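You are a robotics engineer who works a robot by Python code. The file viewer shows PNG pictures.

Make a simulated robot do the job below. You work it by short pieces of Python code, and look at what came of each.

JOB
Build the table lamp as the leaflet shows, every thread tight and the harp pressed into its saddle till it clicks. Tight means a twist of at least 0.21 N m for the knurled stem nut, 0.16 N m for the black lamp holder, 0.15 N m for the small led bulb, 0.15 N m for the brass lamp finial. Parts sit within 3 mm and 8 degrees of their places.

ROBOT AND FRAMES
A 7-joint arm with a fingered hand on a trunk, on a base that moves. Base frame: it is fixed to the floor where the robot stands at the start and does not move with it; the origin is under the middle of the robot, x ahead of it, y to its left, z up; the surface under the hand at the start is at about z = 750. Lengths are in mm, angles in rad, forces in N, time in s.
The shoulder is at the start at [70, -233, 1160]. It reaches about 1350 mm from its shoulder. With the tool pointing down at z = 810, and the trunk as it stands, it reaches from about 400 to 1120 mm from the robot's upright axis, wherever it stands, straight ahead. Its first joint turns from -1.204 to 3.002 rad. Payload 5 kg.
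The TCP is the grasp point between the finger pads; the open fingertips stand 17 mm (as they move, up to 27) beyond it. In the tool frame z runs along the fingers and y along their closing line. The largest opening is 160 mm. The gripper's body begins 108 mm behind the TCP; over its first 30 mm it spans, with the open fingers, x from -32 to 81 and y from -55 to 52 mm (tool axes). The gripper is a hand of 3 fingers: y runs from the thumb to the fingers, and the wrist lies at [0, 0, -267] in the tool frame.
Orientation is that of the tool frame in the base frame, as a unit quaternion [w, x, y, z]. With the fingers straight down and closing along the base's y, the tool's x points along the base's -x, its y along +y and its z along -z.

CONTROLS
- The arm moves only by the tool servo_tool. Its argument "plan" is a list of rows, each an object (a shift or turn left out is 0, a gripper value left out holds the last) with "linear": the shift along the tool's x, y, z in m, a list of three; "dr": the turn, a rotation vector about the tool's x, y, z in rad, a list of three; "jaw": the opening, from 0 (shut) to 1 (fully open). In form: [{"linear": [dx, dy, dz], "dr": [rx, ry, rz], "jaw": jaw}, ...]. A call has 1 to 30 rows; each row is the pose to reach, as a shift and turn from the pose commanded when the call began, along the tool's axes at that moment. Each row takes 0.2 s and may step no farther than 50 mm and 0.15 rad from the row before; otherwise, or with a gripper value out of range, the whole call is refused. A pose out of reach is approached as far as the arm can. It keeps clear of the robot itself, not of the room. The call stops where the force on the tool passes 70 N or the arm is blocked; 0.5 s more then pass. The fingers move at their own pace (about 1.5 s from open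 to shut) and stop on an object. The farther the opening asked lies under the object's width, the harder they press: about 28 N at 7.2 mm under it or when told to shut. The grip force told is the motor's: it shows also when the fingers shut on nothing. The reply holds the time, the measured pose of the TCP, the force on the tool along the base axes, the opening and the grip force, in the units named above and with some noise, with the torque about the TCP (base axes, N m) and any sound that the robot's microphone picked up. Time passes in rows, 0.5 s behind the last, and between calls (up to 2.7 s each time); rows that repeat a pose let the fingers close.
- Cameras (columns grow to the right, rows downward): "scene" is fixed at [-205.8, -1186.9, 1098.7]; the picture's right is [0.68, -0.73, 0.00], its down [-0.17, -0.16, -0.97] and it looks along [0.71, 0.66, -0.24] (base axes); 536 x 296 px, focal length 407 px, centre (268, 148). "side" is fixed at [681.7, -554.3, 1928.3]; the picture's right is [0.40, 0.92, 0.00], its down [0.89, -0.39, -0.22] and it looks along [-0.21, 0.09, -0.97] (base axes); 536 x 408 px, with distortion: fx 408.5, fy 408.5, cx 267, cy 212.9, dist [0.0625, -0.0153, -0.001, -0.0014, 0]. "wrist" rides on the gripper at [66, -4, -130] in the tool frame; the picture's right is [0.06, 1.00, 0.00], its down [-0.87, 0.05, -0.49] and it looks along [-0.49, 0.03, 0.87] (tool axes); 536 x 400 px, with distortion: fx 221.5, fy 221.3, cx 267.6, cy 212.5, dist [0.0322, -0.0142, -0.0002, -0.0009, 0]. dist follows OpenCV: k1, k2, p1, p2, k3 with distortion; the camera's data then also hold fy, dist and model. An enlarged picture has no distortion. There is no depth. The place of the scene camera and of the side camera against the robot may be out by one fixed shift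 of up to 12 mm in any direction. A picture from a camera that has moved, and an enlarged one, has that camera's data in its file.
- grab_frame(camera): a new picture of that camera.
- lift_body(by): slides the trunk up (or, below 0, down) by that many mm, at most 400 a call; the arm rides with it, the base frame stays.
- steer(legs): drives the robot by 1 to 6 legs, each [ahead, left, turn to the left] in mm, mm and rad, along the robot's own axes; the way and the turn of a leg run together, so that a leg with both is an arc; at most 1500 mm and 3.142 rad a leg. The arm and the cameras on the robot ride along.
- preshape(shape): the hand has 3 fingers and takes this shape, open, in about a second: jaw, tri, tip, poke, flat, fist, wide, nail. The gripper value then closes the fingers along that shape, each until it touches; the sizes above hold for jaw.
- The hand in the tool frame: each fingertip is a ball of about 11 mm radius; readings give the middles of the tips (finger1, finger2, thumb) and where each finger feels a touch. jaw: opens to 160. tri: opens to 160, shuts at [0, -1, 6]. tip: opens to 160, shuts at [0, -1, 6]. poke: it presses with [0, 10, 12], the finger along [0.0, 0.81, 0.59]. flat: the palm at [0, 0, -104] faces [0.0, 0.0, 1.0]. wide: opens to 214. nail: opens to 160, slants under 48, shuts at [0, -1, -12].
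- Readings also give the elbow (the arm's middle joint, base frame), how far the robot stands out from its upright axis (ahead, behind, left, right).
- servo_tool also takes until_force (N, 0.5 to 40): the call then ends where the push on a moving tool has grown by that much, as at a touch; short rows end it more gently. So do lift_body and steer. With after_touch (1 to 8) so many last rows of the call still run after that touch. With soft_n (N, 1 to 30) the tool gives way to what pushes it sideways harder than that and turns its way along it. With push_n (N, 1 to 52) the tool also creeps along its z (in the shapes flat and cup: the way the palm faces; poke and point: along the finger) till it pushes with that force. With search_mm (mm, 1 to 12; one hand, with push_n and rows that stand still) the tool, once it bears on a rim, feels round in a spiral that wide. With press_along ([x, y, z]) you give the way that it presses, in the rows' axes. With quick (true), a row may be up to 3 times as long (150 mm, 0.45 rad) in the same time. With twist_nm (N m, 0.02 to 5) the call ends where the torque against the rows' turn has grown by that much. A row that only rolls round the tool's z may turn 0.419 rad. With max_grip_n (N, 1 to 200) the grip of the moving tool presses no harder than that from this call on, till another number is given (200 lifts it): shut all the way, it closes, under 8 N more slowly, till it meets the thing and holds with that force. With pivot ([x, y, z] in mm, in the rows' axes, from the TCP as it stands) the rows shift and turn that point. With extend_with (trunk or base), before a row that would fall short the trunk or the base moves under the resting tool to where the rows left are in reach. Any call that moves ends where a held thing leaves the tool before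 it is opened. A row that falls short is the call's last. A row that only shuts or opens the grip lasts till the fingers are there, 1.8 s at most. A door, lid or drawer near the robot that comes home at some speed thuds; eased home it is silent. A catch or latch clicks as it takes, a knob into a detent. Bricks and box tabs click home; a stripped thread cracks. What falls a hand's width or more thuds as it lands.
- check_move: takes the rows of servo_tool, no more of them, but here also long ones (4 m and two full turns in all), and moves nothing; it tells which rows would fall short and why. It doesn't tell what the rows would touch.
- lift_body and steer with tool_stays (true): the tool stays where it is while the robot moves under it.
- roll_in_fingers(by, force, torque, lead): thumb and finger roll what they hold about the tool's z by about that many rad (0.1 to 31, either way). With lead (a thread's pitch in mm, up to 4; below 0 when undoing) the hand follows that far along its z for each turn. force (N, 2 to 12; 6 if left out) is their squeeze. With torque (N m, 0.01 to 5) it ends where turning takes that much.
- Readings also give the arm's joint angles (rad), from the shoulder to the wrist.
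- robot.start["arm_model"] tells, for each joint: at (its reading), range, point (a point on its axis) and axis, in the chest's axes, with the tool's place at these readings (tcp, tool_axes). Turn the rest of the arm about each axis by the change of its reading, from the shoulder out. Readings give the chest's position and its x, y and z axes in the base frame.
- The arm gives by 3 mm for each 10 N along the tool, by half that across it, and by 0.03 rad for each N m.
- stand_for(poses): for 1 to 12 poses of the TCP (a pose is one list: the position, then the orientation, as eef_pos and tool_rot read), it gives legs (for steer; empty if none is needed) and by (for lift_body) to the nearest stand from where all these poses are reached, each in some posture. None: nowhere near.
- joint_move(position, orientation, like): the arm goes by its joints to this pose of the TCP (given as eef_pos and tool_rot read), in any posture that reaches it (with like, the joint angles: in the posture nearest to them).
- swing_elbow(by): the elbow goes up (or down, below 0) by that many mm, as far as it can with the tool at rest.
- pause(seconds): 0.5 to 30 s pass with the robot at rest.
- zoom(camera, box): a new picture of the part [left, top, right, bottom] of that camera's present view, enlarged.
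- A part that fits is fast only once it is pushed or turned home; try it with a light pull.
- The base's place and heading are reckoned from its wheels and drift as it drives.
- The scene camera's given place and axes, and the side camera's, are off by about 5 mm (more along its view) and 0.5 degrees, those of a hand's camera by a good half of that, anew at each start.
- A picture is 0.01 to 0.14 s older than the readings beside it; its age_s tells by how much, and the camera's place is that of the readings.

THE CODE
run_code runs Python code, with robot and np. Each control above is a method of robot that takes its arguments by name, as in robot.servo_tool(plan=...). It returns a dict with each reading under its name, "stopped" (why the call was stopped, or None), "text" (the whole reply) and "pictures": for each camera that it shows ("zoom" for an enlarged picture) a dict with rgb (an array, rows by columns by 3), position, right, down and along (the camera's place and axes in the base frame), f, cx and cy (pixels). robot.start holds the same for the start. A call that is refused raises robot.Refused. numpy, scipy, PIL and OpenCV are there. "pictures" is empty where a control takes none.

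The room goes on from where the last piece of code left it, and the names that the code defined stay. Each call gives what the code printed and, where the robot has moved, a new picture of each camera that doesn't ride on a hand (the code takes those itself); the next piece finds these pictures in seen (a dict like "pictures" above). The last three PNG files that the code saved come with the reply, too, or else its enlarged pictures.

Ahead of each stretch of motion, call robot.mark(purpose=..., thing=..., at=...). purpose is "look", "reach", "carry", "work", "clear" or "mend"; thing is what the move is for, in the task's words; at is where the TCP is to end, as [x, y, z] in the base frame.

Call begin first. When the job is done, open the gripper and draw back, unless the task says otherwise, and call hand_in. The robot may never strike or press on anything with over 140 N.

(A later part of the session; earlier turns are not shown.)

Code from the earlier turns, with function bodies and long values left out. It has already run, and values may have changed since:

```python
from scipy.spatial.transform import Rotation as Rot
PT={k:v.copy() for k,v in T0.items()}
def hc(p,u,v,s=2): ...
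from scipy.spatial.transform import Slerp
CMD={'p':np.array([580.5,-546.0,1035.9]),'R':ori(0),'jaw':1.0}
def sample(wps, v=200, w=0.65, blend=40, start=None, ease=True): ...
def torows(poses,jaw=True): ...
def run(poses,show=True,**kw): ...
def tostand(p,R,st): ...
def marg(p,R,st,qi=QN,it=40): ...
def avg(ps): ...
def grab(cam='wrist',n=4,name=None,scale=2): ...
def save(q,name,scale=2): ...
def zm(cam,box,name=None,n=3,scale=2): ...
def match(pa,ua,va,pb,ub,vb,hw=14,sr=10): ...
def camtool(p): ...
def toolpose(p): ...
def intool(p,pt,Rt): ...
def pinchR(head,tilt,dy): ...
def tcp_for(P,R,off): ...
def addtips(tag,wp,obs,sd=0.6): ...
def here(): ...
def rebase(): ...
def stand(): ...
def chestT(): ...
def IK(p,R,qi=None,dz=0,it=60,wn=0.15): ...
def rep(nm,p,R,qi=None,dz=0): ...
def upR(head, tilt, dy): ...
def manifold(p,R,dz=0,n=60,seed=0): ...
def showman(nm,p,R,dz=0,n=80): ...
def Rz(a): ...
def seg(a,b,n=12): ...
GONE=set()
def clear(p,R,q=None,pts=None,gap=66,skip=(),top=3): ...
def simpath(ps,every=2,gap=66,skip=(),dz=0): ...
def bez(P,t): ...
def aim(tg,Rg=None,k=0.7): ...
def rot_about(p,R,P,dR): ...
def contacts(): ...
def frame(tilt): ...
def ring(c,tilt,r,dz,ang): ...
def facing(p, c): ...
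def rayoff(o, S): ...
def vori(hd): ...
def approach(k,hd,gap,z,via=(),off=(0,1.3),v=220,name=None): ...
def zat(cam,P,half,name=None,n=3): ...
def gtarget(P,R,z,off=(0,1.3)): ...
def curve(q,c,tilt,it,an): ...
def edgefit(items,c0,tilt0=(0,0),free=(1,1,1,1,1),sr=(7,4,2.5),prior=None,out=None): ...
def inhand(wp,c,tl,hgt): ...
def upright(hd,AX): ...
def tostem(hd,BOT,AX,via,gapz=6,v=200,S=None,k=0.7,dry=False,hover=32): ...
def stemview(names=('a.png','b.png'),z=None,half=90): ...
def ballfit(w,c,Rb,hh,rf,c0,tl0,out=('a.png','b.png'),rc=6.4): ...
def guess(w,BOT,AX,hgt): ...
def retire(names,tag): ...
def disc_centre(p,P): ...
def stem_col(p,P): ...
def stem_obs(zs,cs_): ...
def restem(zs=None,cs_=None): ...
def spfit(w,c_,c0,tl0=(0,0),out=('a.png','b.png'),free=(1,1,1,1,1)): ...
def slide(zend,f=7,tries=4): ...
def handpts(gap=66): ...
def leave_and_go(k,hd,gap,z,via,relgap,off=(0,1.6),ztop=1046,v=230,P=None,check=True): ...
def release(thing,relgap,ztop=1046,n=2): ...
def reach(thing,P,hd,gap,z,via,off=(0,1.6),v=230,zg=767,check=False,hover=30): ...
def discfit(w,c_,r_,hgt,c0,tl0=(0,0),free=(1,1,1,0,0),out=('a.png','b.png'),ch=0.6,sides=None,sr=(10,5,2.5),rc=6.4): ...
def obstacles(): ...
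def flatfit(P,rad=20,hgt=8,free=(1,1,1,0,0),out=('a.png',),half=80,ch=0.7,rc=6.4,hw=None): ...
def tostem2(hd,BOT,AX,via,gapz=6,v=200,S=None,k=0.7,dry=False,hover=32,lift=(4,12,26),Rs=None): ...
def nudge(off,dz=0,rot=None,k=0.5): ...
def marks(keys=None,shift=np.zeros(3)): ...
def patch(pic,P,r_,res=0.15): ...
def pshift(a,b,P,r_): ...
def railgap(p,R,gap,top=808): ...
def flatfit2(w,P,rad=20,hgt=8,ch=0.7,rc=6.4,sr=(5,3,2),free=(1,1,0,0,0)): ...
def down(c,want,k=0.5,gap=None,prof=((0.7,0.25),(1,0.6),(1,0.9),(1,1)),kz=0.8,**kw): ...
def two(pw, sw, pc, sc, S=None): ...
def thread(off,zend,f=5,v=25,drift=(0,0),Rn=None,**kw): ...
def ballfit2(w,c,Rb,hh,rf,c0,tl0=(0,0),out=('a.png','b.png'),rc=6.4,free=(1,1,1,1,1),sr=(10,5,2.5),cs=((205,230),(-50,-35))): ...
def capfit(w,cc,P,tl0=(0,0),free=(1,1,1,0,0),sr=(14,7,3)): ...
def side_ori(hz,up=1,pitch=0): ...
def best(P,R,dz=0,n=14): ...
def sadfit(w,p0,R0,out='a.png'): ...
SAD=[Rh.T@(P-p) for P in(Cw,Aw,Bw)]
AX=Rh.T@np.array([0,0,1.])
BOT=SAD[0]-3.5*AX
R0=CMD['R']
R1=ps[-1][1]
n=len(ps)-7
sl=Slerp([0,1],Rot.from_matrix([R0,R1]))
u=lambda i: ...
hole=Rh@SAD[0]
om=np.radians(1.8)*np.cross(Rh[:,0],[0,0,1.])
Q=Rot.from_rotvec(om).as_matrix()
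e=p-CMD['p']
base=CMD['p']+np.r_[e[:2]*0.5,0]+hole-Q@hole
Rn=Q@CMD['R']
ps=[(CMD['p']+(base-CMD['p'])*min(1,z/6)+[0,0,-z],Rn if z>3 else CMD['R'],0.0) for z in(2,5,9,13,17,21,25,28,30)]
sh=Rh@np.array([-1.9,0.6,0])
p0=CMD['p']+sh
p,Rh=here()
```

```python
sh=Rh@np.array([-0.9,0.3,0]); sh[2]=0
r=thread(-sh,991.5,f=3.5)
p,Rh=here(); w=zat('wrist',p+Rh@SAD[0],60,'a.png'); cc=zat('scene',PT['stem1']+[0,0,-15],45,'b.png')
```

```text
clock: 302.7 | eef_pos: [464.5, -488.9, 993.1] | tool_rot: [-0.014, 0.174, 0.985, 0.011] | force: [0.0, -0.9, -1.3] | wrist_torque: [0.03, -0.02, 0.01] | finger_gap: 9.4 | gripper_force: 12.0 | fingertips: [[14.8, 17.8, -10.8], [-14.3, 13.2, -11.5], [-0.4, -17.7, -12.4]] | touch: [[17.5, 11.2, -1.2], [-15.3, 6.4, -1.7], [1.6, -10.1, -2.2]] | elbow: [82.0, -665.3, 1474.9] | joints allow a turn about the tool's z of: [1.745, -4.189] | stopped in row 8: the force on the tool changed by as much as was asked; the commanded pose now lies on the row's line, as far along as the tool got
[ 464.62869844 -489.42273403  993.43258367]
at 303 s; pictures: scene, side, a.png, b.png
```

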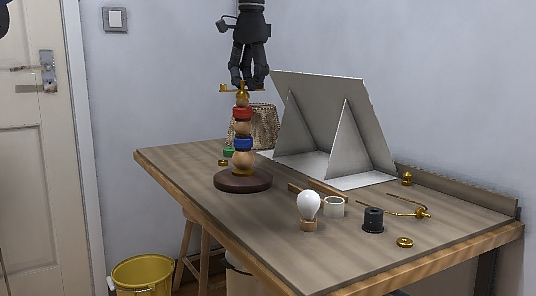

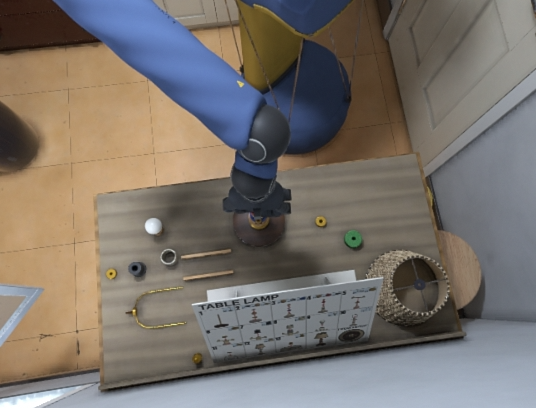

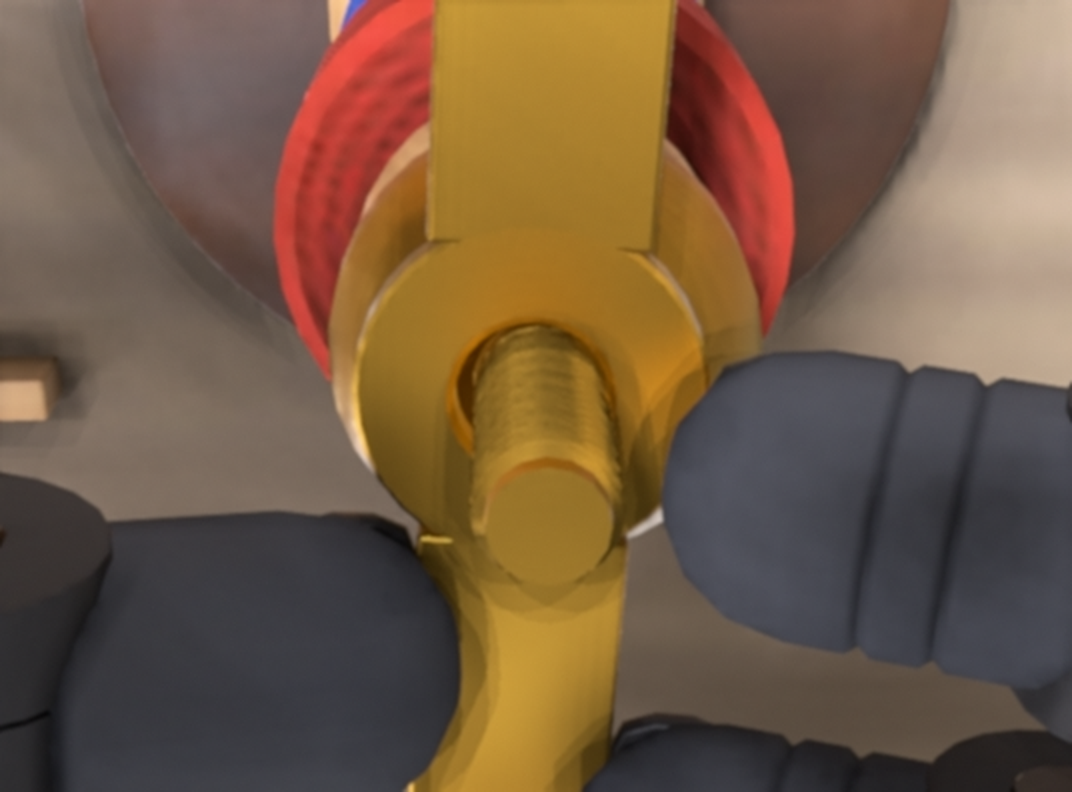

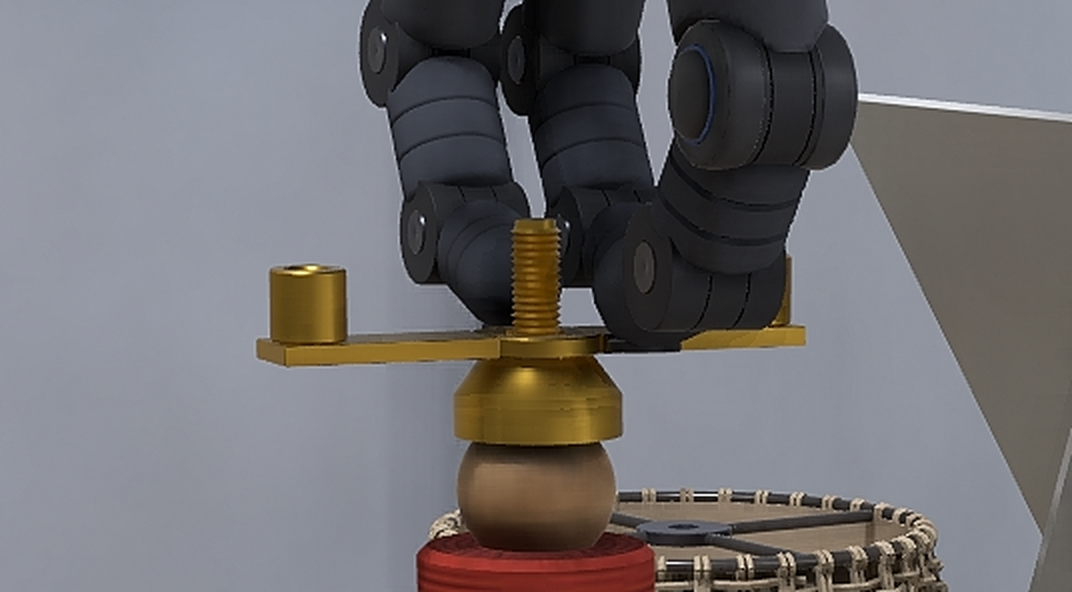

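```python
r=release('saddle',33,ztop=1040)
R=vori(65); g=gtarget(PT['nut'],R,790,(0,0.5))
p,Rh=here(); CMD['p']=CMD['p']+0.6*(p-CMD['p']); CMD['R']=Rh
def spread(ps,R1,tail=3):
    n=len(ps)-tail; sl=Slerp([0,1],Rot.from_matrix([CMD['R'],R1]))
    out=[(a,sl(min(1,(i+0.7)/n)).as_matrix(),j) for i,(a,b,j) in enumerate(ps)]
    return out
ps=sample([([490,-385,1036],None,33),([515,-325,920],None,33),(g+[0,0,30],None,33),(g,None,33)],v=150,blend=60); ps=spread(ps,R,1)+[(g,R,33/160)]*2
simpath(ps,2); print(max(np.linalg.norm(Rot.from_matrix(ps[i][1].T@ps[i+1][1]).as_rotvec()) for i in range(len(ps)-1)))
cc=zat('scene',PT['stem1']+[0,0,-15],45,'b.png')
```

```text
clock: 305.1 | eef_pos: [465.2, -488.4, 1040.6] | tool_rot: [-0.013, 0.173, 0.985, 0.012] | force: [0.5, -0.2, -0.5] | wrist_torque: [0.01, -0.01, -0.01] | finger_gap: 31.7 | gripper_force: 0.2 | fingertips: [[15.1, 26.8, -11.4], [-14.6, 26.8, -10.7], [0.4, -28.8, -13.0]] | elbow: [69.3, -655.5, 1498.1] | joints allow a turn about the tool's z of: [1.92, -4.189]
0 [ 468. -473. 1040.] e0 m0.15 j5 [ 0.8  2.2 -1.   2.  -1.3  0.6  1.4] [  94. -685. 1444.] [(22, 'stem'), (170, 'leaflet'), (228, 'strut0.2')]
2 [ 482. -419. 1036.] e0 m0.29 j2 [ 0.7  2.3 -0.9  2.  -1.2  0.6  1.3] [ 122. -647. 1486.] [(28, 'stem'), (172, 'leaflet'), (226, 'strut0.8')]
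4 [ 494. -377. 1012.] e0 m0.29 j2 [ 0.6  2.3 -0.8  2.  -1.1  0.6  1.1] [ 159. -630. 1487.] [(60, 'stem'), (155, 'leaflet'), (217, 'strut0.8')]
6 [ 505. -349.  966.] e0 m0.32 j2 [ 0.4  2.2 -0.8  2.  -1.1  0.5  1. ] [ 199. -621. 1470.] [(94, 'stem'), (135, 'leaflet'), (177, 'strut0.8')]
8 [ 514. -329.  915.] e0 m0.36 j2 [ 0.3  2.2 -0.7  2.1 -1.   0.4  0.8] [ 237. -612. 1448.] [(92, 'stem'), (132, 'leaflet'), (140, 'nut')]
10 [ 517. -322.  860.] e0 m0.39 j2 [ 0.2  2.2 -0.7  2.1 -1.   0.3  0.6] [ 268. -608. 1421.] [(85, 'nut'), (89, 'stem'), (96, 'table')]
12 [ 519. -320.  803.] e0 m0.42 j2 [ 0.1  2.1 -0.7  2.  -0.9  0.2  0.4] [ 295. -605. 1391.] [(29, 'nut'), (40, 'table'), (61, 'green')]
14 [ 519. -320.  790.] e0 m0.44 j2 [ 0.   2.1 -0.6  2.  -0.9  0.2  0.3] [ 300. -607. 1379.] [(17, 'nut'), (27, 'table'), (55, 'green')]
15 [ 519. -320.  790.] e0 m0.44 j2 [ 0.   2.1 -0.6  2.  -0.9  0.2  0.3] [ 300. -609. 1376.] [(17, 'nut'), (27, 'table'), (55, 'green')]
0.11416228251276489
at 305 s; pictures: scene, side, b.png
```

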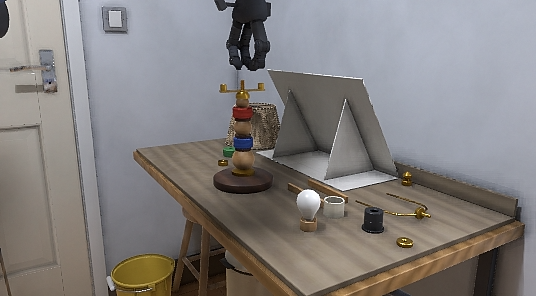

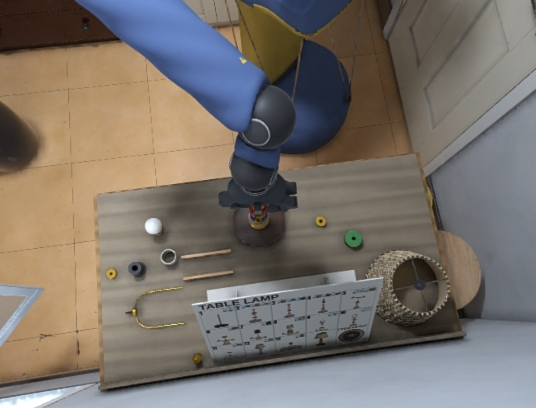

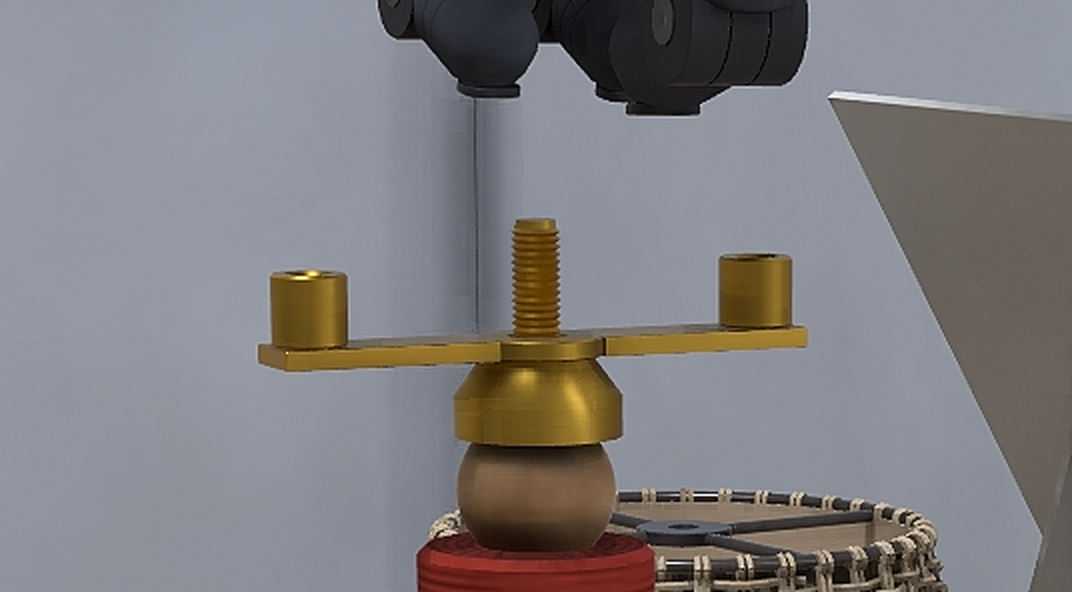

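```python
robot.mark(purpose='reach',thing='knurled stem nut',at=[float(g[0]),float(g[1]),770])
r=run(ps); print(here()[0]-g)
w=zat('wrist',PT['nut'],70)
def nutfit(w,cc,P,tl0=(0,0),free=(1,1,0,0,0),sr=(14,7,3)):
    it=[(w,5.2,0,(-180,180)),(w,14.4,-0.3,(130,230)),(w,14.7,-11.6,(-45,45))]
    if cc is not None: it+=[(cc,14.5,-11.9,(-70,70)),(cc,14.8,(-7,-11),-1,'C'),(cc,14.8,(-7,-11),1,'C')]
    c,tl,m=edgefit(it,P,tl0,free=free,sr=sr,out=('a.png','b.png'),prior=lambda z:np.r_[z[3:]/0.03,(z[2]-P[2])/0.5]); p,R=toolpose(w); print(c.round(1),tl.round(3),round(m,2),'in tool',(R.T@(c-p)).round(1)); return c,tl
c,tl=nutfit(w,None,np.r_[PT['nut'][:2],774.3]); q=zat('scene',PT['nut'],45,'b.png')
```

```text
clock: 308.4 | eef_pos: [518.6, -320.4, 790.4] | tool_rot: [-0.007, -0.536, 0.844, 0.007] | force: [-0.3, 0.1, -0.9] | mean force: [0.27, -0.43, -0.23] | wrist_torque: [-0.01, -0.01, -0.01] | finger_gap: 31.7 | gripper_force: 0.0 | fingertips: [[15.1, 26.8, -11.4], [-14.6, 26.8, -10.7], [0.4, -28.8, -13.0]] | elbow: [305.4, -571.1, 1428.4] | joints allow a turn about the tool's z of: [2.967, -3.142]
[0.60307901 0.48190629 1.14934627]
[ 520.  -320.   774.3] [0. 0.] 0.29 in tool [ 0.9 -0.6 17.3]
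at 308 s; pictures: scene, side, a.png, b.png
```

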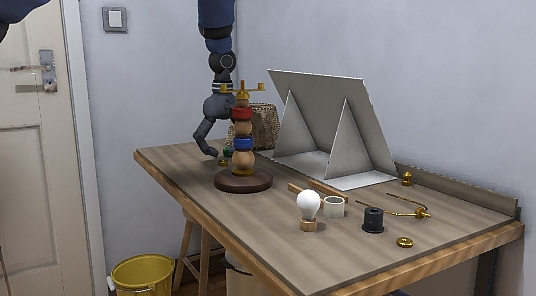

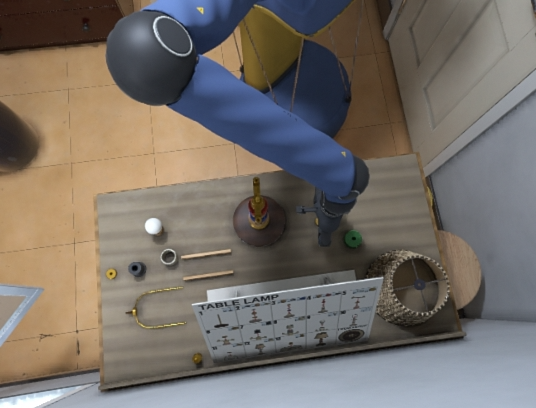

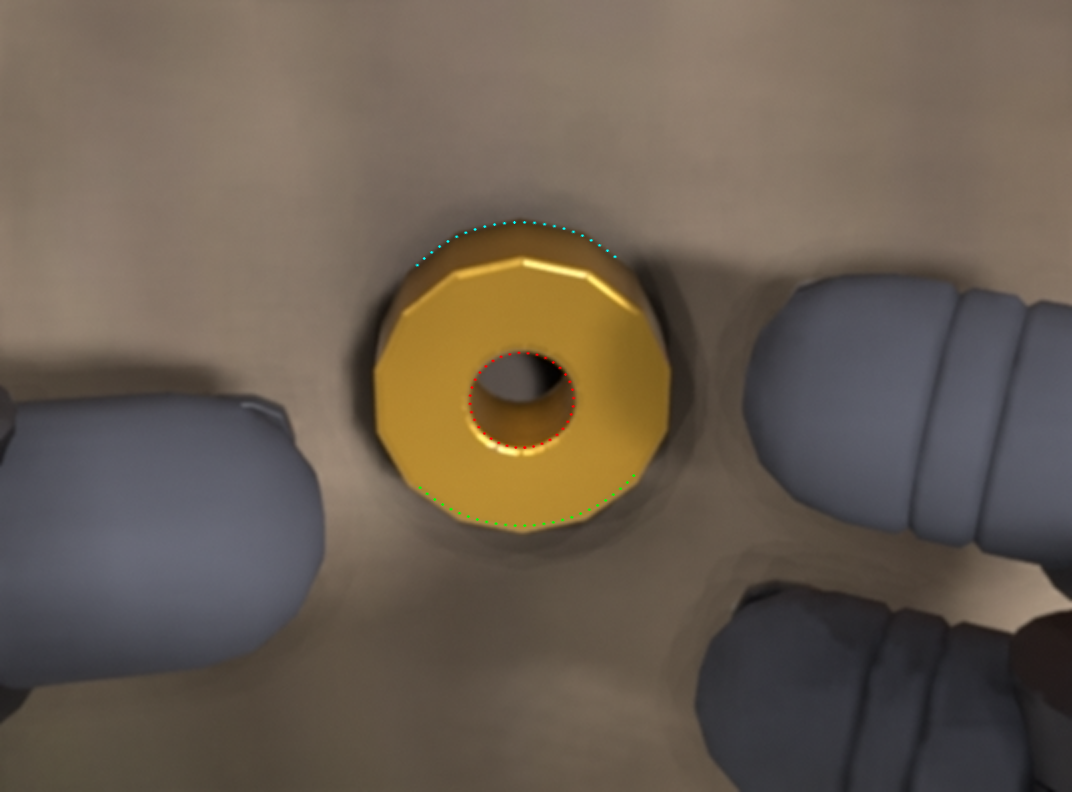

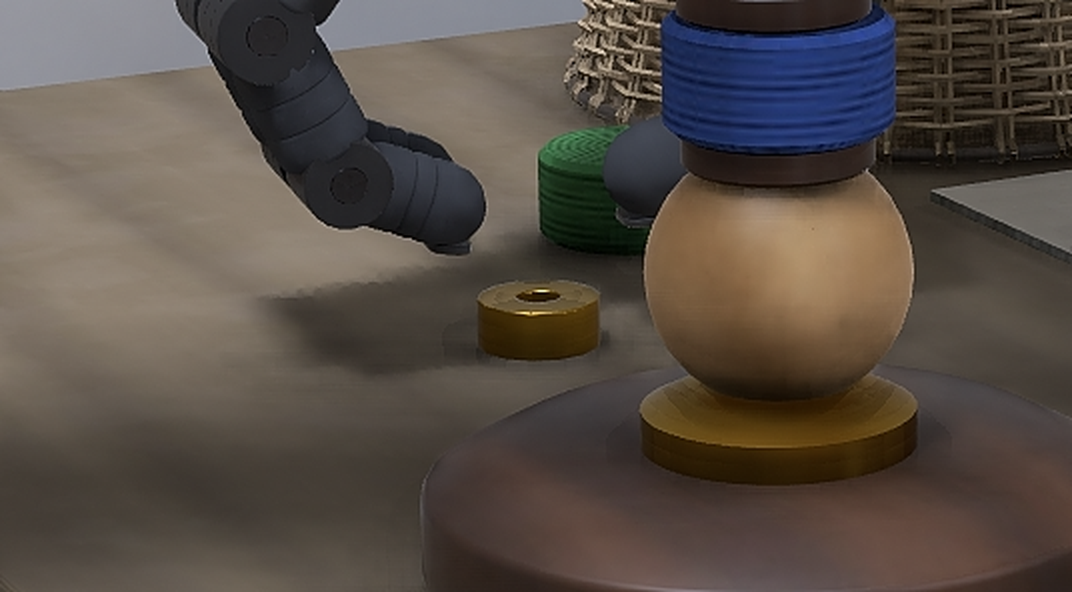

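```python
r=down(c,(0,-0.6,-5.0),k=0.4,kz=0.4,prof=((0.7,0.35),(1,0.75),(1,0.95),(1,1)))
w=zat('wrist',PT['nut'],70); c,tl=nutfit(w,None,c); p,Rh=toolpose(w); t=Rh.T@(c-p)
if abs(t[0])<2.2 and abs(t[2]+5)<1.6:
    p0=CMD['p']+Rh@np.array([0.6*t[0],0,0.5*(t[2]+5)])
    r=run([(p0,CMD['R'],0.0)]*4,max_grip_n=13); contacts()
    w=zat('wrist',PT['nut'],70); c,tl=nutfit(w,None,c)
q=zat('scene',PT['nut'],45,'b.png')
```

```text
e [0.6 0.5 1.1] d [  0.2   0.1 -21.1] des [ 519.3 -319.7  769.3]
clock: 309.6 | eef_pos: [518.0, -320.6, 767.2] | tool_rot: [-0.007, -0.535, 0.845, 0.006] | force: [-0.3, 0.2, 0.9] | wrist_torque: [0.02, -0.02, 0.03] | finger_gap: 31.7 | gripper_force: 0.0 | fingertips: [[15.1, 26.8, -11.4], [-14.6, 26.8, -10.7], [0.4, -28.8, -13.0]] | elbow: [316.6, -569.1, 1415.7] | joints allow a turn about the tool's z of: [2.967, -3.142]
[ 518.9 -320.6  774.3] [0. 0.] 0.74 in tool [ 0.8 -0.3 -7.2]
at 310 s; pictures: scene, side, a.png, b.png
```

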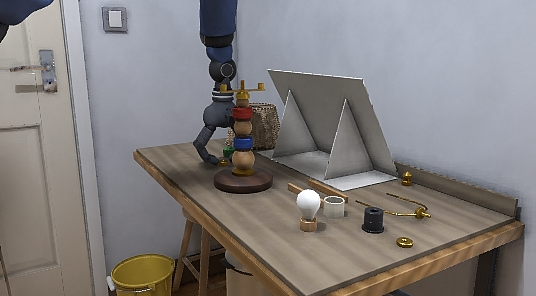

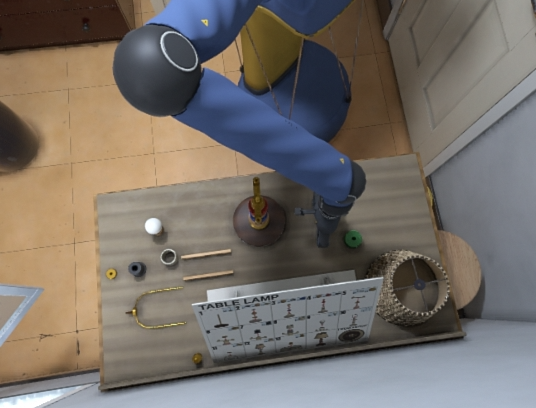

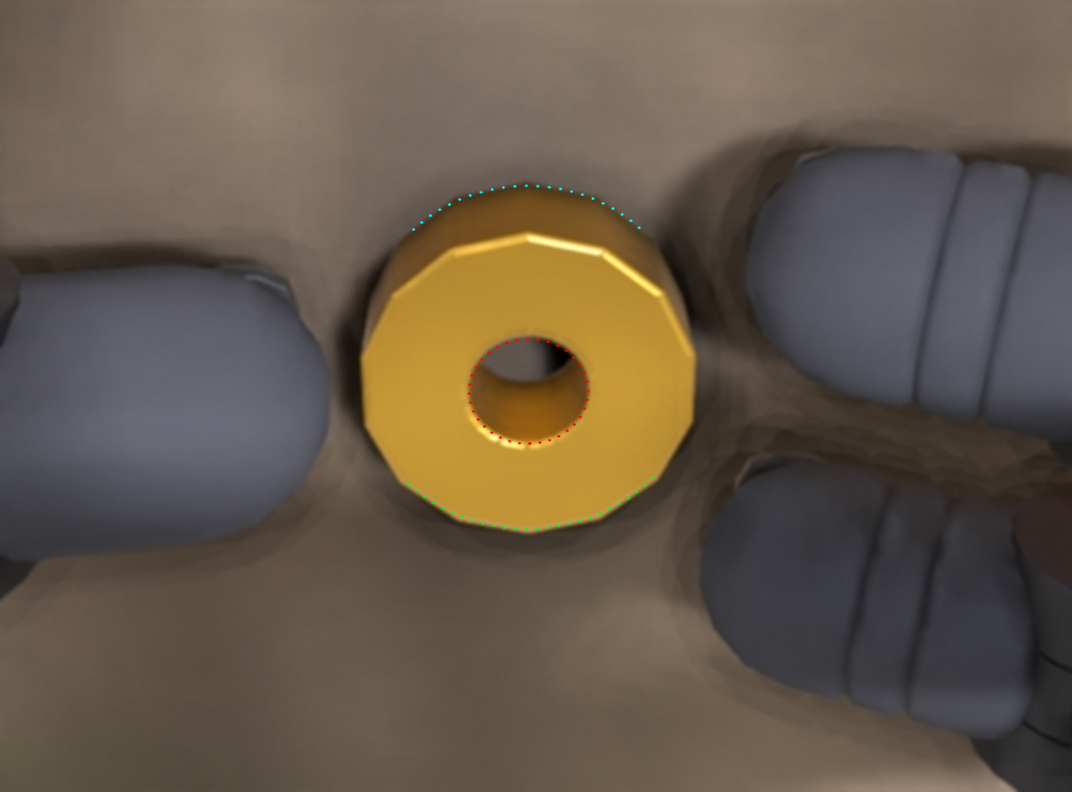

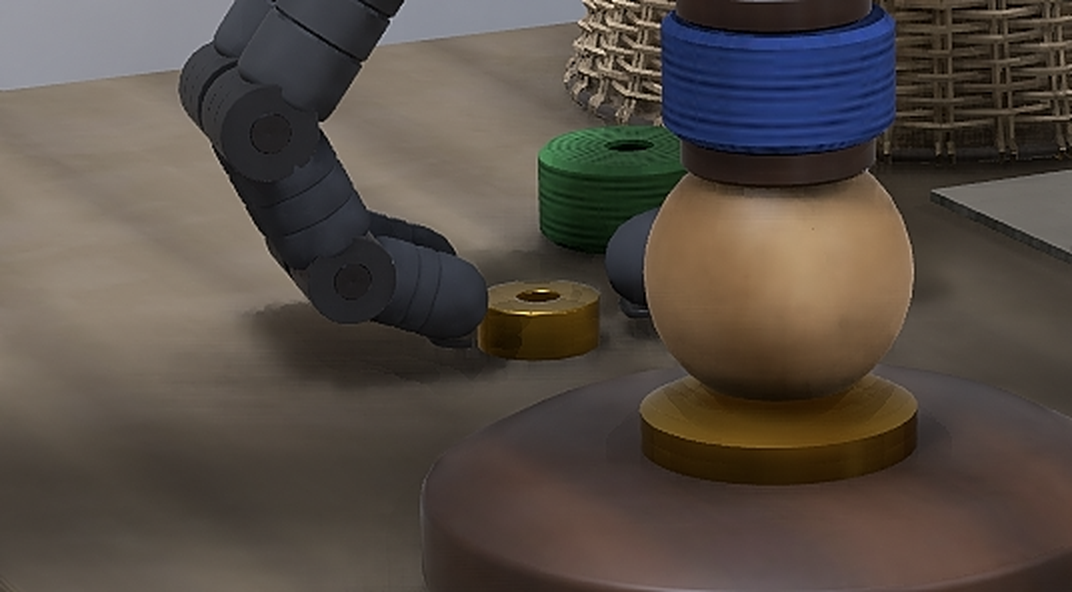

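```python
print(CMD['p']); p0=CMD['p']+[0,0,0.5]
r=run([(p0,CMD['R'],0.0)]*4,max_grip_n=13); contacts()
w=zat('wrist',PT['nut'],70); c,tl=nutfit(w,None,c)
q=zat('scene',PT['nut'],45,'b.png')
```

```text
[ 519.10036755 -319.88993177  768.85186205]
clock: 311.3 | eef_pos: [519.6, -321.2, 769.4] | tool_rot: [-0.007, -0.535, 0.845, 0.006] | force: [0.5, -0.2, 1.1] | mean force: [0.52, -0.04, 0.87] | wrist_torque: [0.02, -0.02, 0.0] | finger_gap: 15.6 | gripper_force: 8.8 | fingertips: [[14.4, 16.3, -12.2], [-14.8, 18.0, -12.3], [-0.3, -22.8, -12.0]] | touch: [[9.0, 9.9, -2.4], [-8.9, 9.7, -1.8], [1.6, -15.5, -5.4]] | elbow: [316.3, -571.2, 1414.6] | joints allow a turn about the tool's z of: [2.967, -3.142]
[ 519.2 -320.5  768.8] [array([ 498.5, -326.6,  781.4]), array([ 509.5, -299.5,  781.4]), array([ 540.1, -330. ,  780.5])]
[array([ 7.9,  2.2, -9.9]), array([  4.8,  -8.8, -10.6]), array([-7.5,  1.4, -6.5])]
[ 520.1 -321.2  774.3] [0. 0.] 0.58 in tool [ 0.6 -1.4 -5.8]
at 311 s; pictures: scene, side, a.png, b.png
```

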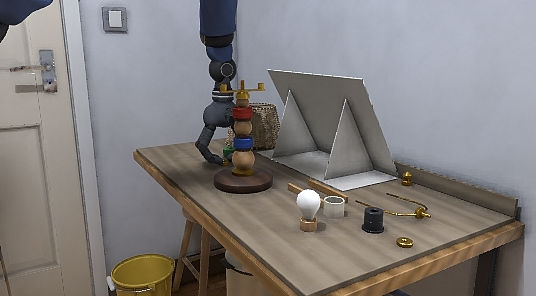

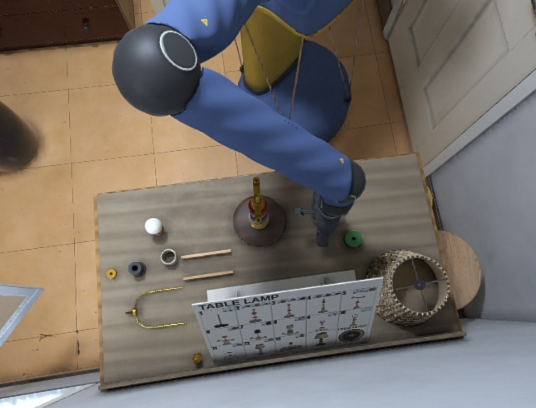

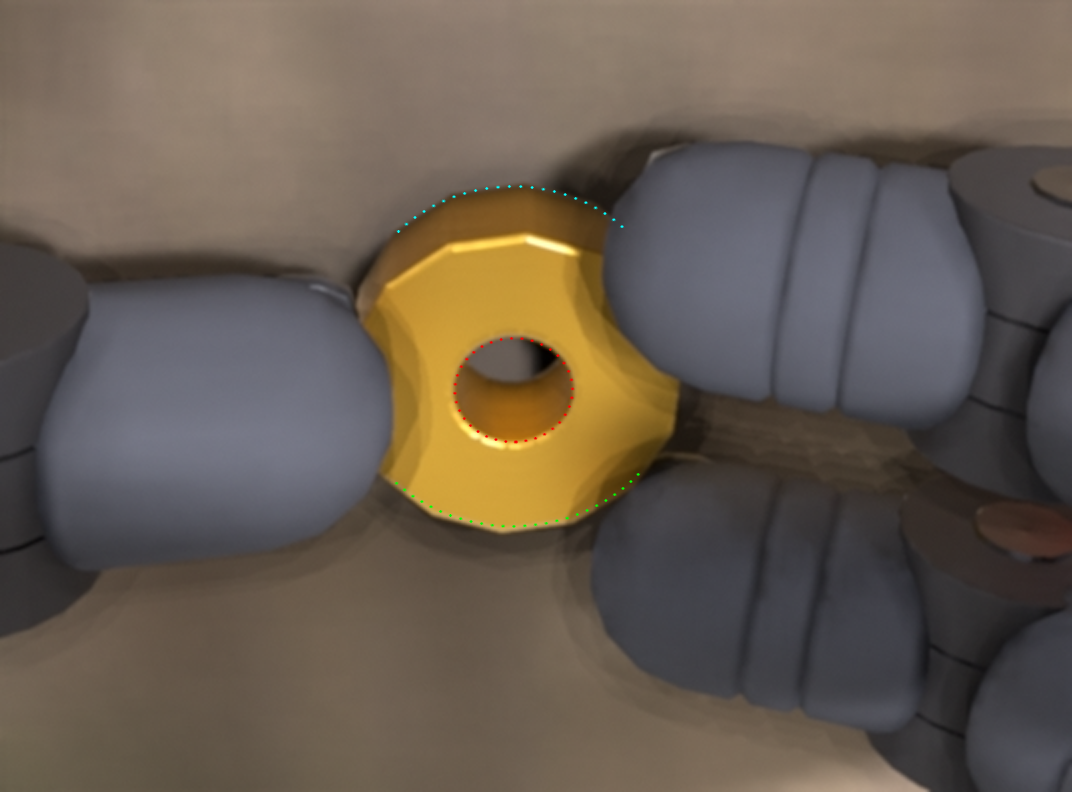

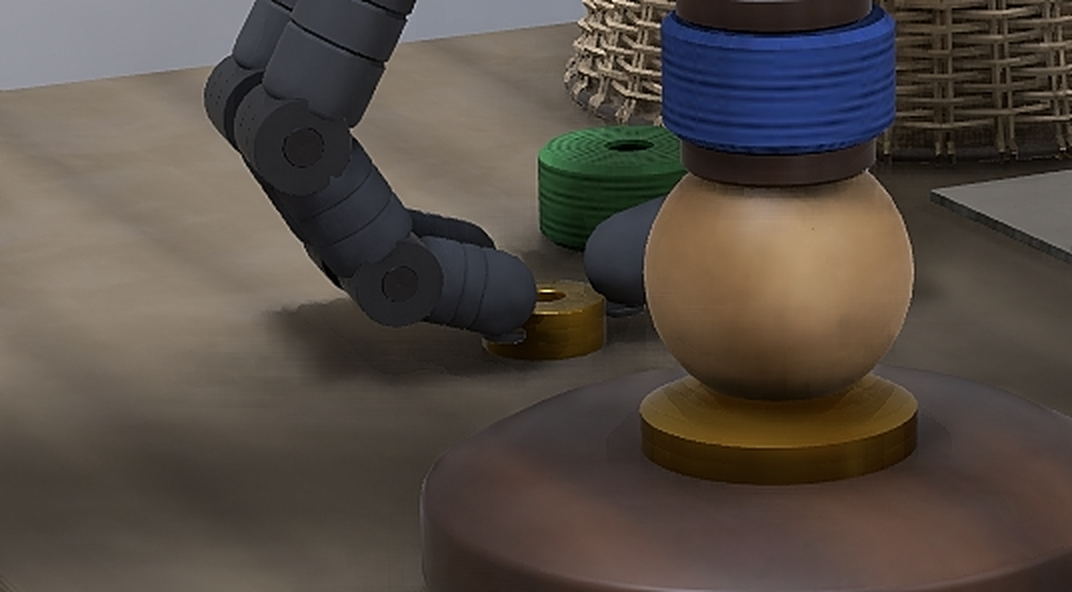

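```python
GONE.add('nut')
p,Rh=toolpose(w); AX=Rh.T@np.array([0,0,1.]); BOT=Rh.T@(c-[0,0,12]-p)+[0,0,0.6]; print(BOT,AX); p0=CMD['p'].copy()
ps,tg=tostem2(160,BOT,AX,[p0+[0,0,110],[505,-345,1000],[465,-420,1062]],lift=(1.5,4,10,22),k=0.0,gapz=7,v=170,hover=28)
R1=ps[-1][1]; ps=ps[:4]+spread(ps[4:],R1,6)
print(len(ps),max(np.linalg.norm(Rot.from_matrix(ps[i][1].T@ps[i+1][1]).as_rotvec()) for i in range(len(ps)-1)))
simpath([(a,b,None) for a,b,_ in ps],3,gap=20); print(robot.check_move(plan=torows(ps[:30],False))['text'].split('\n')[0])
```

```text
[ 0.5252384  -1.62843731  6.756564  ] [ 0.0046257   0.01716002 -0.99984206]
32 0.07562377608367979
0 [ 519. -320.  771.] e0 m0.26 j5 [-0.2  1.9 -0.3  2.  -1.2  0.1  0.3] [ 296. -660. 1257.] [(8, 'table'), (52, 'green'), (81, 'strut0.8')]
3 [ 519. -320.  791.] e0 m0.30 j5 [-0.1  1.9 -0.4  2.  -1.2  0.1  0.3] [ 293. -654. 1290.] [(28, 'table'), (55, 'green'), (88, 'strut0.8')]
6 [ 519. -320.  869.] e0 m0.30 j5 [ 0.2  2.  -0.5  2.  -1.2  0.3  0.1] [ 271. -643. 1361.] [(92, 'stem'), (99, 'green'), (106, 'table')]
9 [ 516. -325.  904.] e0 m0.37 j5 [ 0.3  2.1 -0.6  2.1 -1.1  0.4 -0.1] [ 252. -628. 1413.] [(97, 'stem'), (126, 'strut0.8'), (128, 'green')]
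12 [ 513. -330.  930.] e0 m0.37 j2 [ 0.3  2.2 -0.7  2.1 -1.1  0.4 -0.3] [ 235. -620. 1441.] [(109, 'stem'), (126, 'leaflet'), (141, 'strut0.8')]
15 [ 510. -336.  955.] e0 m0.34 j2 [ 0.4  2.2 -0.7  2.1 -1.1  0.5 -0.6] [ 219. -617. 1460.] [(94, 'stem'), (130, 'leaflet'), (159, 'strut0.8')]
18 [ 507. -341.  981.] e0 m0.31 j2 [ 0.4  2.3 -0.7  2.1 -1.1  0.5 -0.8] [ 203. -616. 1475.] [(83, 'stem'), (141, 'leaflet'), (176, 'strut0.8')]
21 [ 494. -365. 1016.] e0 m0.29 j2 [ 0.5  2.3 -0.8  2.1 -1.1  0.5 -1.1] [ 167. -624. 1490.] [(63, 'stem'), (164, 'leaflet'), (201, 'strut0.8')]
24 [ 459. -439. 1061.] e0 m0.23 j2 [ 0.8  2.3 -1.   2.  -1.2  0.6 -1.5] [  86. -644. 1506.] [(42, 'stem'), (197, 'leaflet'), (251, 'strut0.8')]
27 [ 445. -485. 1047.] e0 m0.22 j2 [ 0.9  2.3 -1.1  2.  -1.2  0.6 -1.7] [  57. -658. 1497.] [(27, 'stem'), (193, 'leaflet'), (238, 'strut0.2')]
30 [ 445. -485. 1033.] e0 m0.24 j2 [ 0.9  2.3 -1.1  2.1 -1.2  0.6 -1.7] [  61. -662. 1491.] [(15, 'stem'), (184, 'leaflet'), (233, 'strut0.2')]
31 [ 445. -485. 1033.] e0 m0.23 j2 [ 0.9  2.3 -1.1  2.1 -1.2  0.6 -1.7] [  61. -662. 1491.] [(15, 'stem'), (184, 'leaflet'), (233, 'strut0.2')]
every row is in reach
at 311 s; pictures: scene, side
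```

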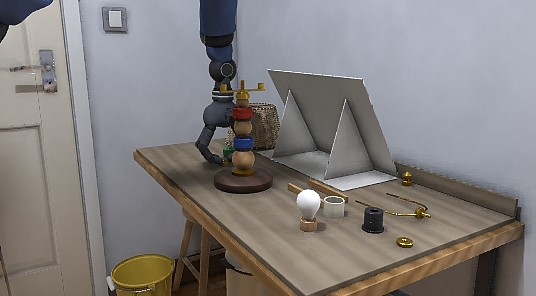

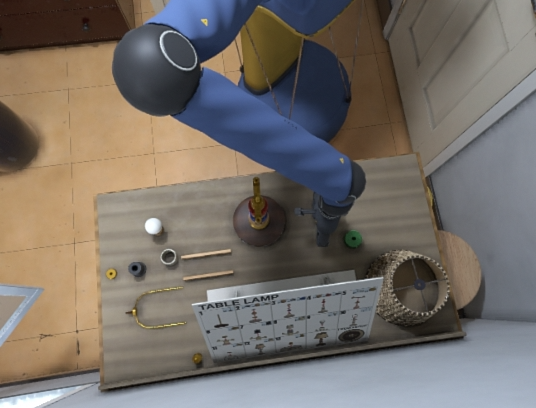

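```python
def carry(Rs,tg,via,lift=(1.5,4,10,22),v=170,hover=28,k=0.0,tail=6):
    pc,Rc=aim(tg,Rs,k); p0=CMD['p'].copy(); pre=[(p0+[0,0,z],CMD['R'],CMD['jaw']) for z in lift]
    ps=sample([(a,) for a in via]+[(pc+[0,0,hover],)],v=v,blend=60,start=pre[-1] if pre else None)
    ps=ps[:-1]+[(pc+[0,0,dz],Rc,ps[-1][2]) for dz in(hover*0.85,hover*0.5,hover*0.22,2,0,0)]
    ps=pre+spread(ps,Rc,tail)
    print(len(ps),'max turn',round(max(np.linalg.norm(Rot.from_matrix(ps[i][1].T@ps[i+1][1]).as_rotvec()) for i in range(len(ps)-1)),3))
    return ps
Rs=upright(160,AX); tg=PT['stem1']+[0,0,7]-Rs@BOT
ps=carry(Rs,tg,[p0+[0,0,110],[505,-345,1000],[465,-420,1062]],v=150)
robot.mark(purpose='carry',thing='knurled stem nut',at=[446,-483,1024])
r=run(ps)
w,cc=stemview(z=1025,half=70)
c,tl=nutfit(w,cc,*guess(w,BOT,AX,12),free=(1,1,1,1,1),sr=(10,5,2.5)); print(inhand(w,c,tl,12),c-12*frame(tl)[:,2]-PT['stem1'],here()[0]-CMD['p'])
```

```text
23 max turn 0.128
clock: 316.0 | eef_pos: [444.0, -486.6, 1034.0] | tool_rot: [0.009, 0.985, -0.171, -0.003] | force: [0.2, 0.1, -0.3] | wrist_torque: [0.03, 0.04, 0.0] | finger_gap: 14.0 | gripper_force: 9.0 | fingertips: [[14.4, 16.3, -12.2], [-14.8, 18.0, -12.3], [-0.3, -22.8, -12.0]] | touch: [[8.3, 8.7, -0.9], [-8.7, 8.2, -2.3], [0.5, -14.4, -0.5]] | elbow: [55.5, -632.7, 1528.0] | joints allow a turn about the tool's z of: [4.887, -1.047]
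[ 444.4 -483.7 1033.5] [-0.065  0.076] 0.67 in tool [-0.3 -2.4  0. ]
(array([-0.84691988, -1.54182737, 11.98928904]), array([ 0.04761829, -0.06884648, -0.99649017])) [-2.62107523 -1.17424768  2.81296633] [-1.151266   -1.69641867  1.20319625]
at 316 s; pictures: scene, side, a.png, b.png
```

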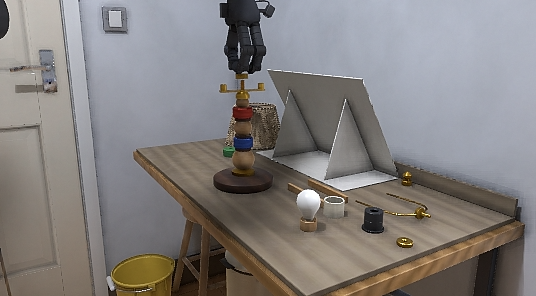

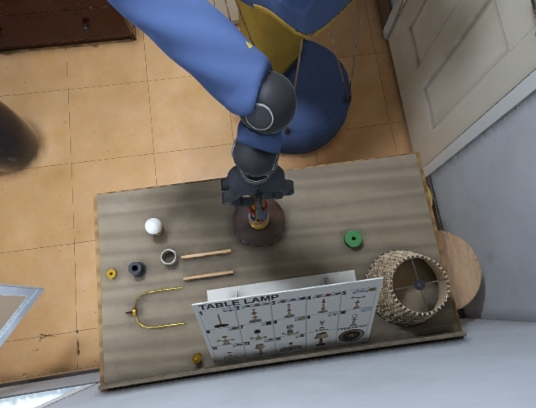

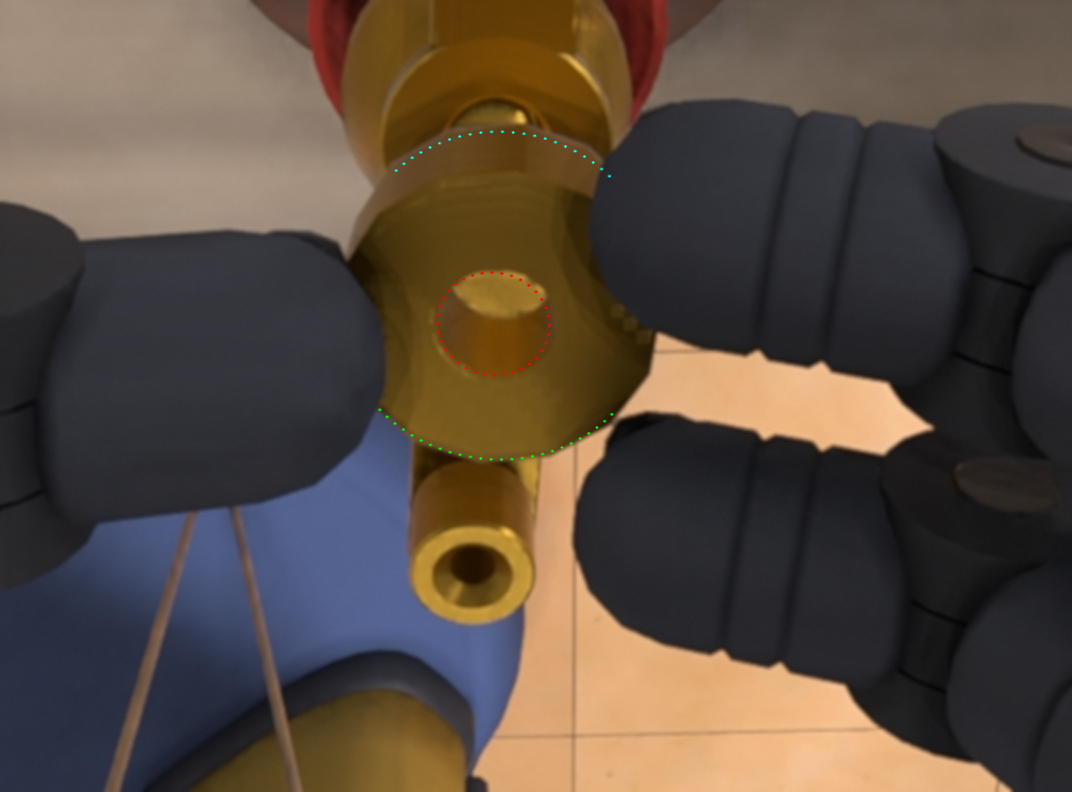

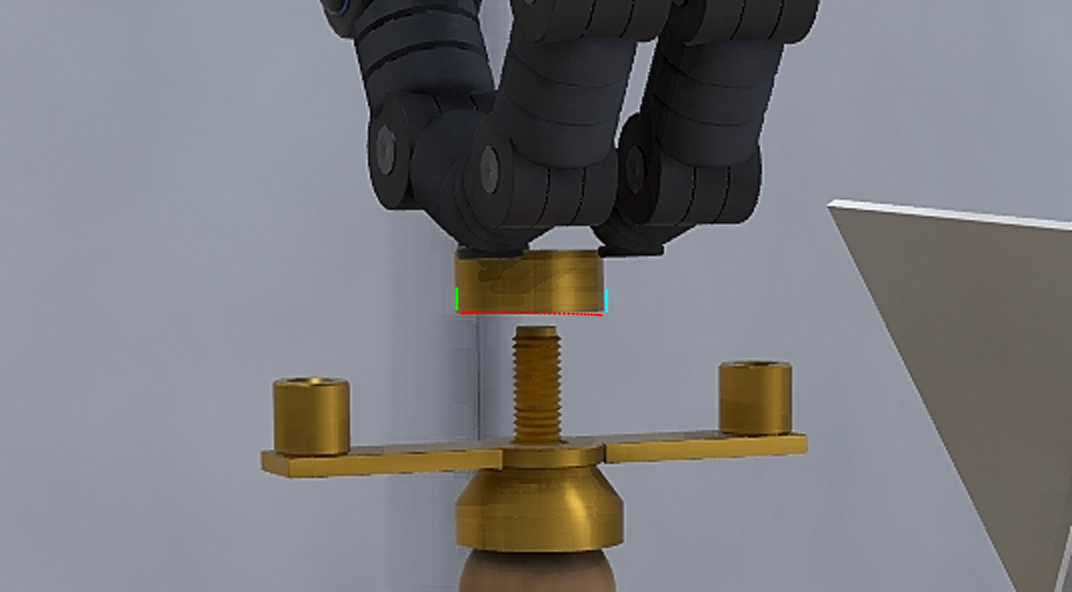

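```python
off=two(c-12*frame(tl*0.8)[:,2],hc(w,495,115),hc(cc,530,311),hc(cc,537,328))
p,Rh=here(); e=p-CMD['p']; print(e)
d=-off; d[:2]+=0.4*e[:2]*(e[:2]@off[:2]>0); p0=CMD['p']+d; print(d)
ps=[(p0+[0,0,z],CMD['R'],0.0) for z in(0,-0.5,-2,-3.5,-5,-6.5,-8,-9.5)]
r=run(ps,until_force=3)
w,cc=stemview(z=1025,half=70); print(here()[0])
```

```text
per camera [-0.25 -1.36] off [-1.67  0.21]
[-1.151266   -1.69641867  1.20319625]
[ 1.20468497 -0.88434099 -0.        ]
clock: 317.7 | eef_pos: [444.4, -487.0, 1030.6] | tool_rot: [0.009, 0.985, -0.172, -0.003] | force: [-0.1, -0.9, 0.0] | wrist_torque: [0.01, -0.03, -0.01] | finger_gap: 14.0 | gripper_force: 8.8 | fingertips: [[14.4, 16.3, -12.2], [-14.8, 18.0, -12.3], [-0.3, -22.8, -12.0]] | touch: [[9.2, 9.3, -1.6], [-9.1, 9.4, -2.1], [0.2, -14.7, -1.4]] | elbow: [53.6, -632.2, 1529.4] | joints allow a turn about the tool's z of: [4.887, -1.047] | stopped in row 6: the force on the tool changed by as much as was asked; the commanded pose now lies on the row's line, as far along as the tool got
[ 444.14830306 -486.28684381 1030.66461806]
at 318 s; pictures: scene, side, a.png, b.png
```

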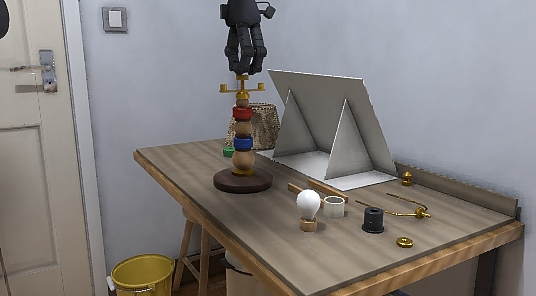

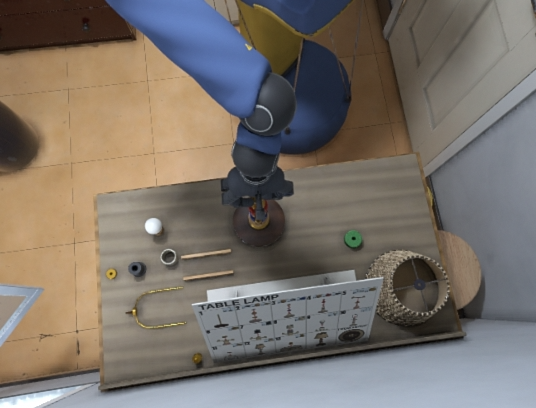

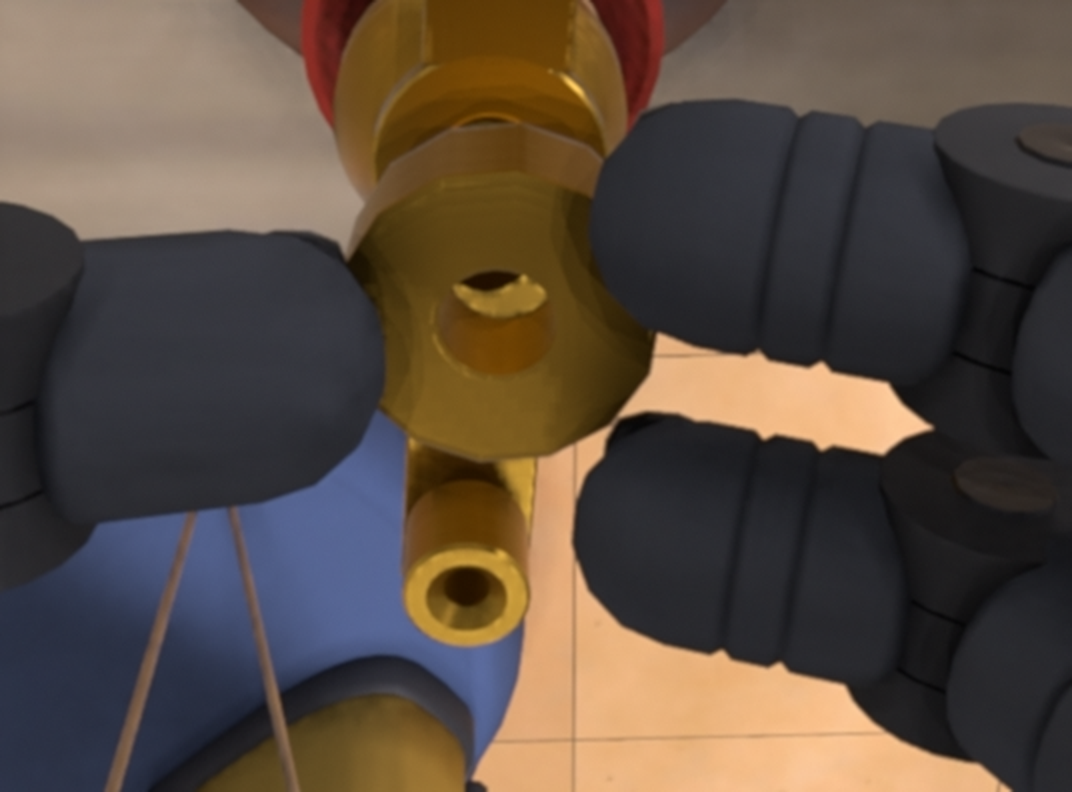

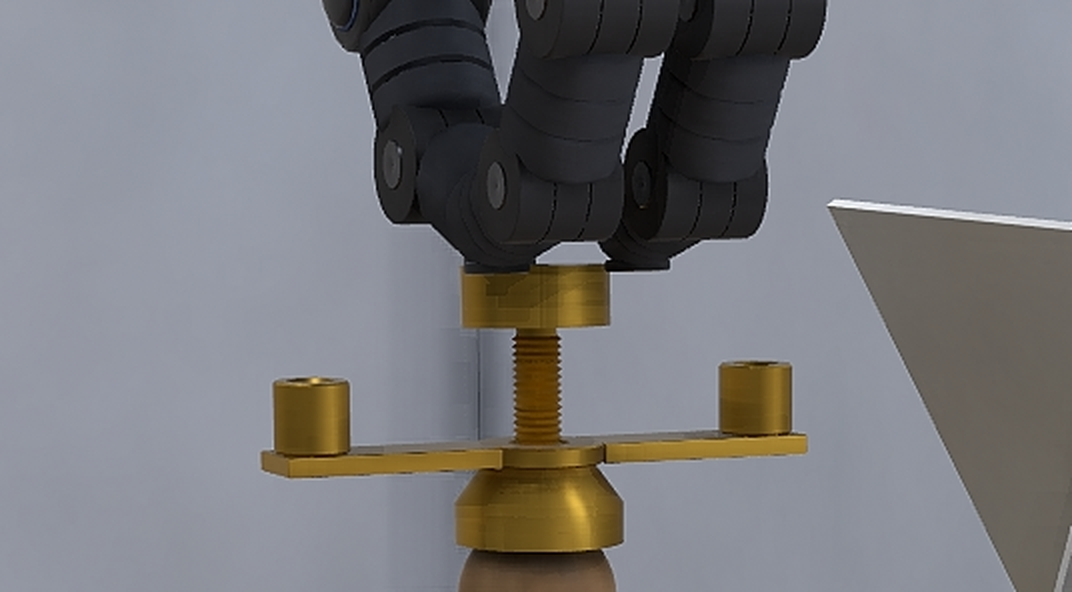

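```python
Q=Rot.from_rotvec([0.05,-0.055,0]).as_matrix(); Rn=Q@CMD['R']; p0=CMD['p']+[0.6,0.1,0]
r=run([(p0+[0,0,0.8],Rn,0.0),(p0+[0,0,0.8],Rn,0.0)])
w,cc=stemview(z=1025,half=70); print(here()[0])
```

```text
clock: 318.7 | eef_pos: [445.4, -485.7, 1031.3] | tool_rot: [-0.021, 0.985, -0.172, 0.019] | force: [0.4, 0.0, -1.1] | wrist_torque: [0.01, 0.03, 0.01] | finger_gap: 14.0 | gripper_force: 9.0 | fingertips: [[14.4, 16.3, -12.2], [-14.8, 18.0, -12.3], [-0.3, -22.8, -12.0]] | touch: [[8.5, 9.4, -2.3], [-9.3, 8.2, -2.1], [0.6, -15.5, -0.6]] | elbow: [32.8, -651.7, 1511.2] | joints allow a turn about the tool's z of: [4.887, -1.047]
[ 445.35242299 -484.98773616 1030.59725039]
at 319 s; pictures: scene, side, a.png, b.png
```

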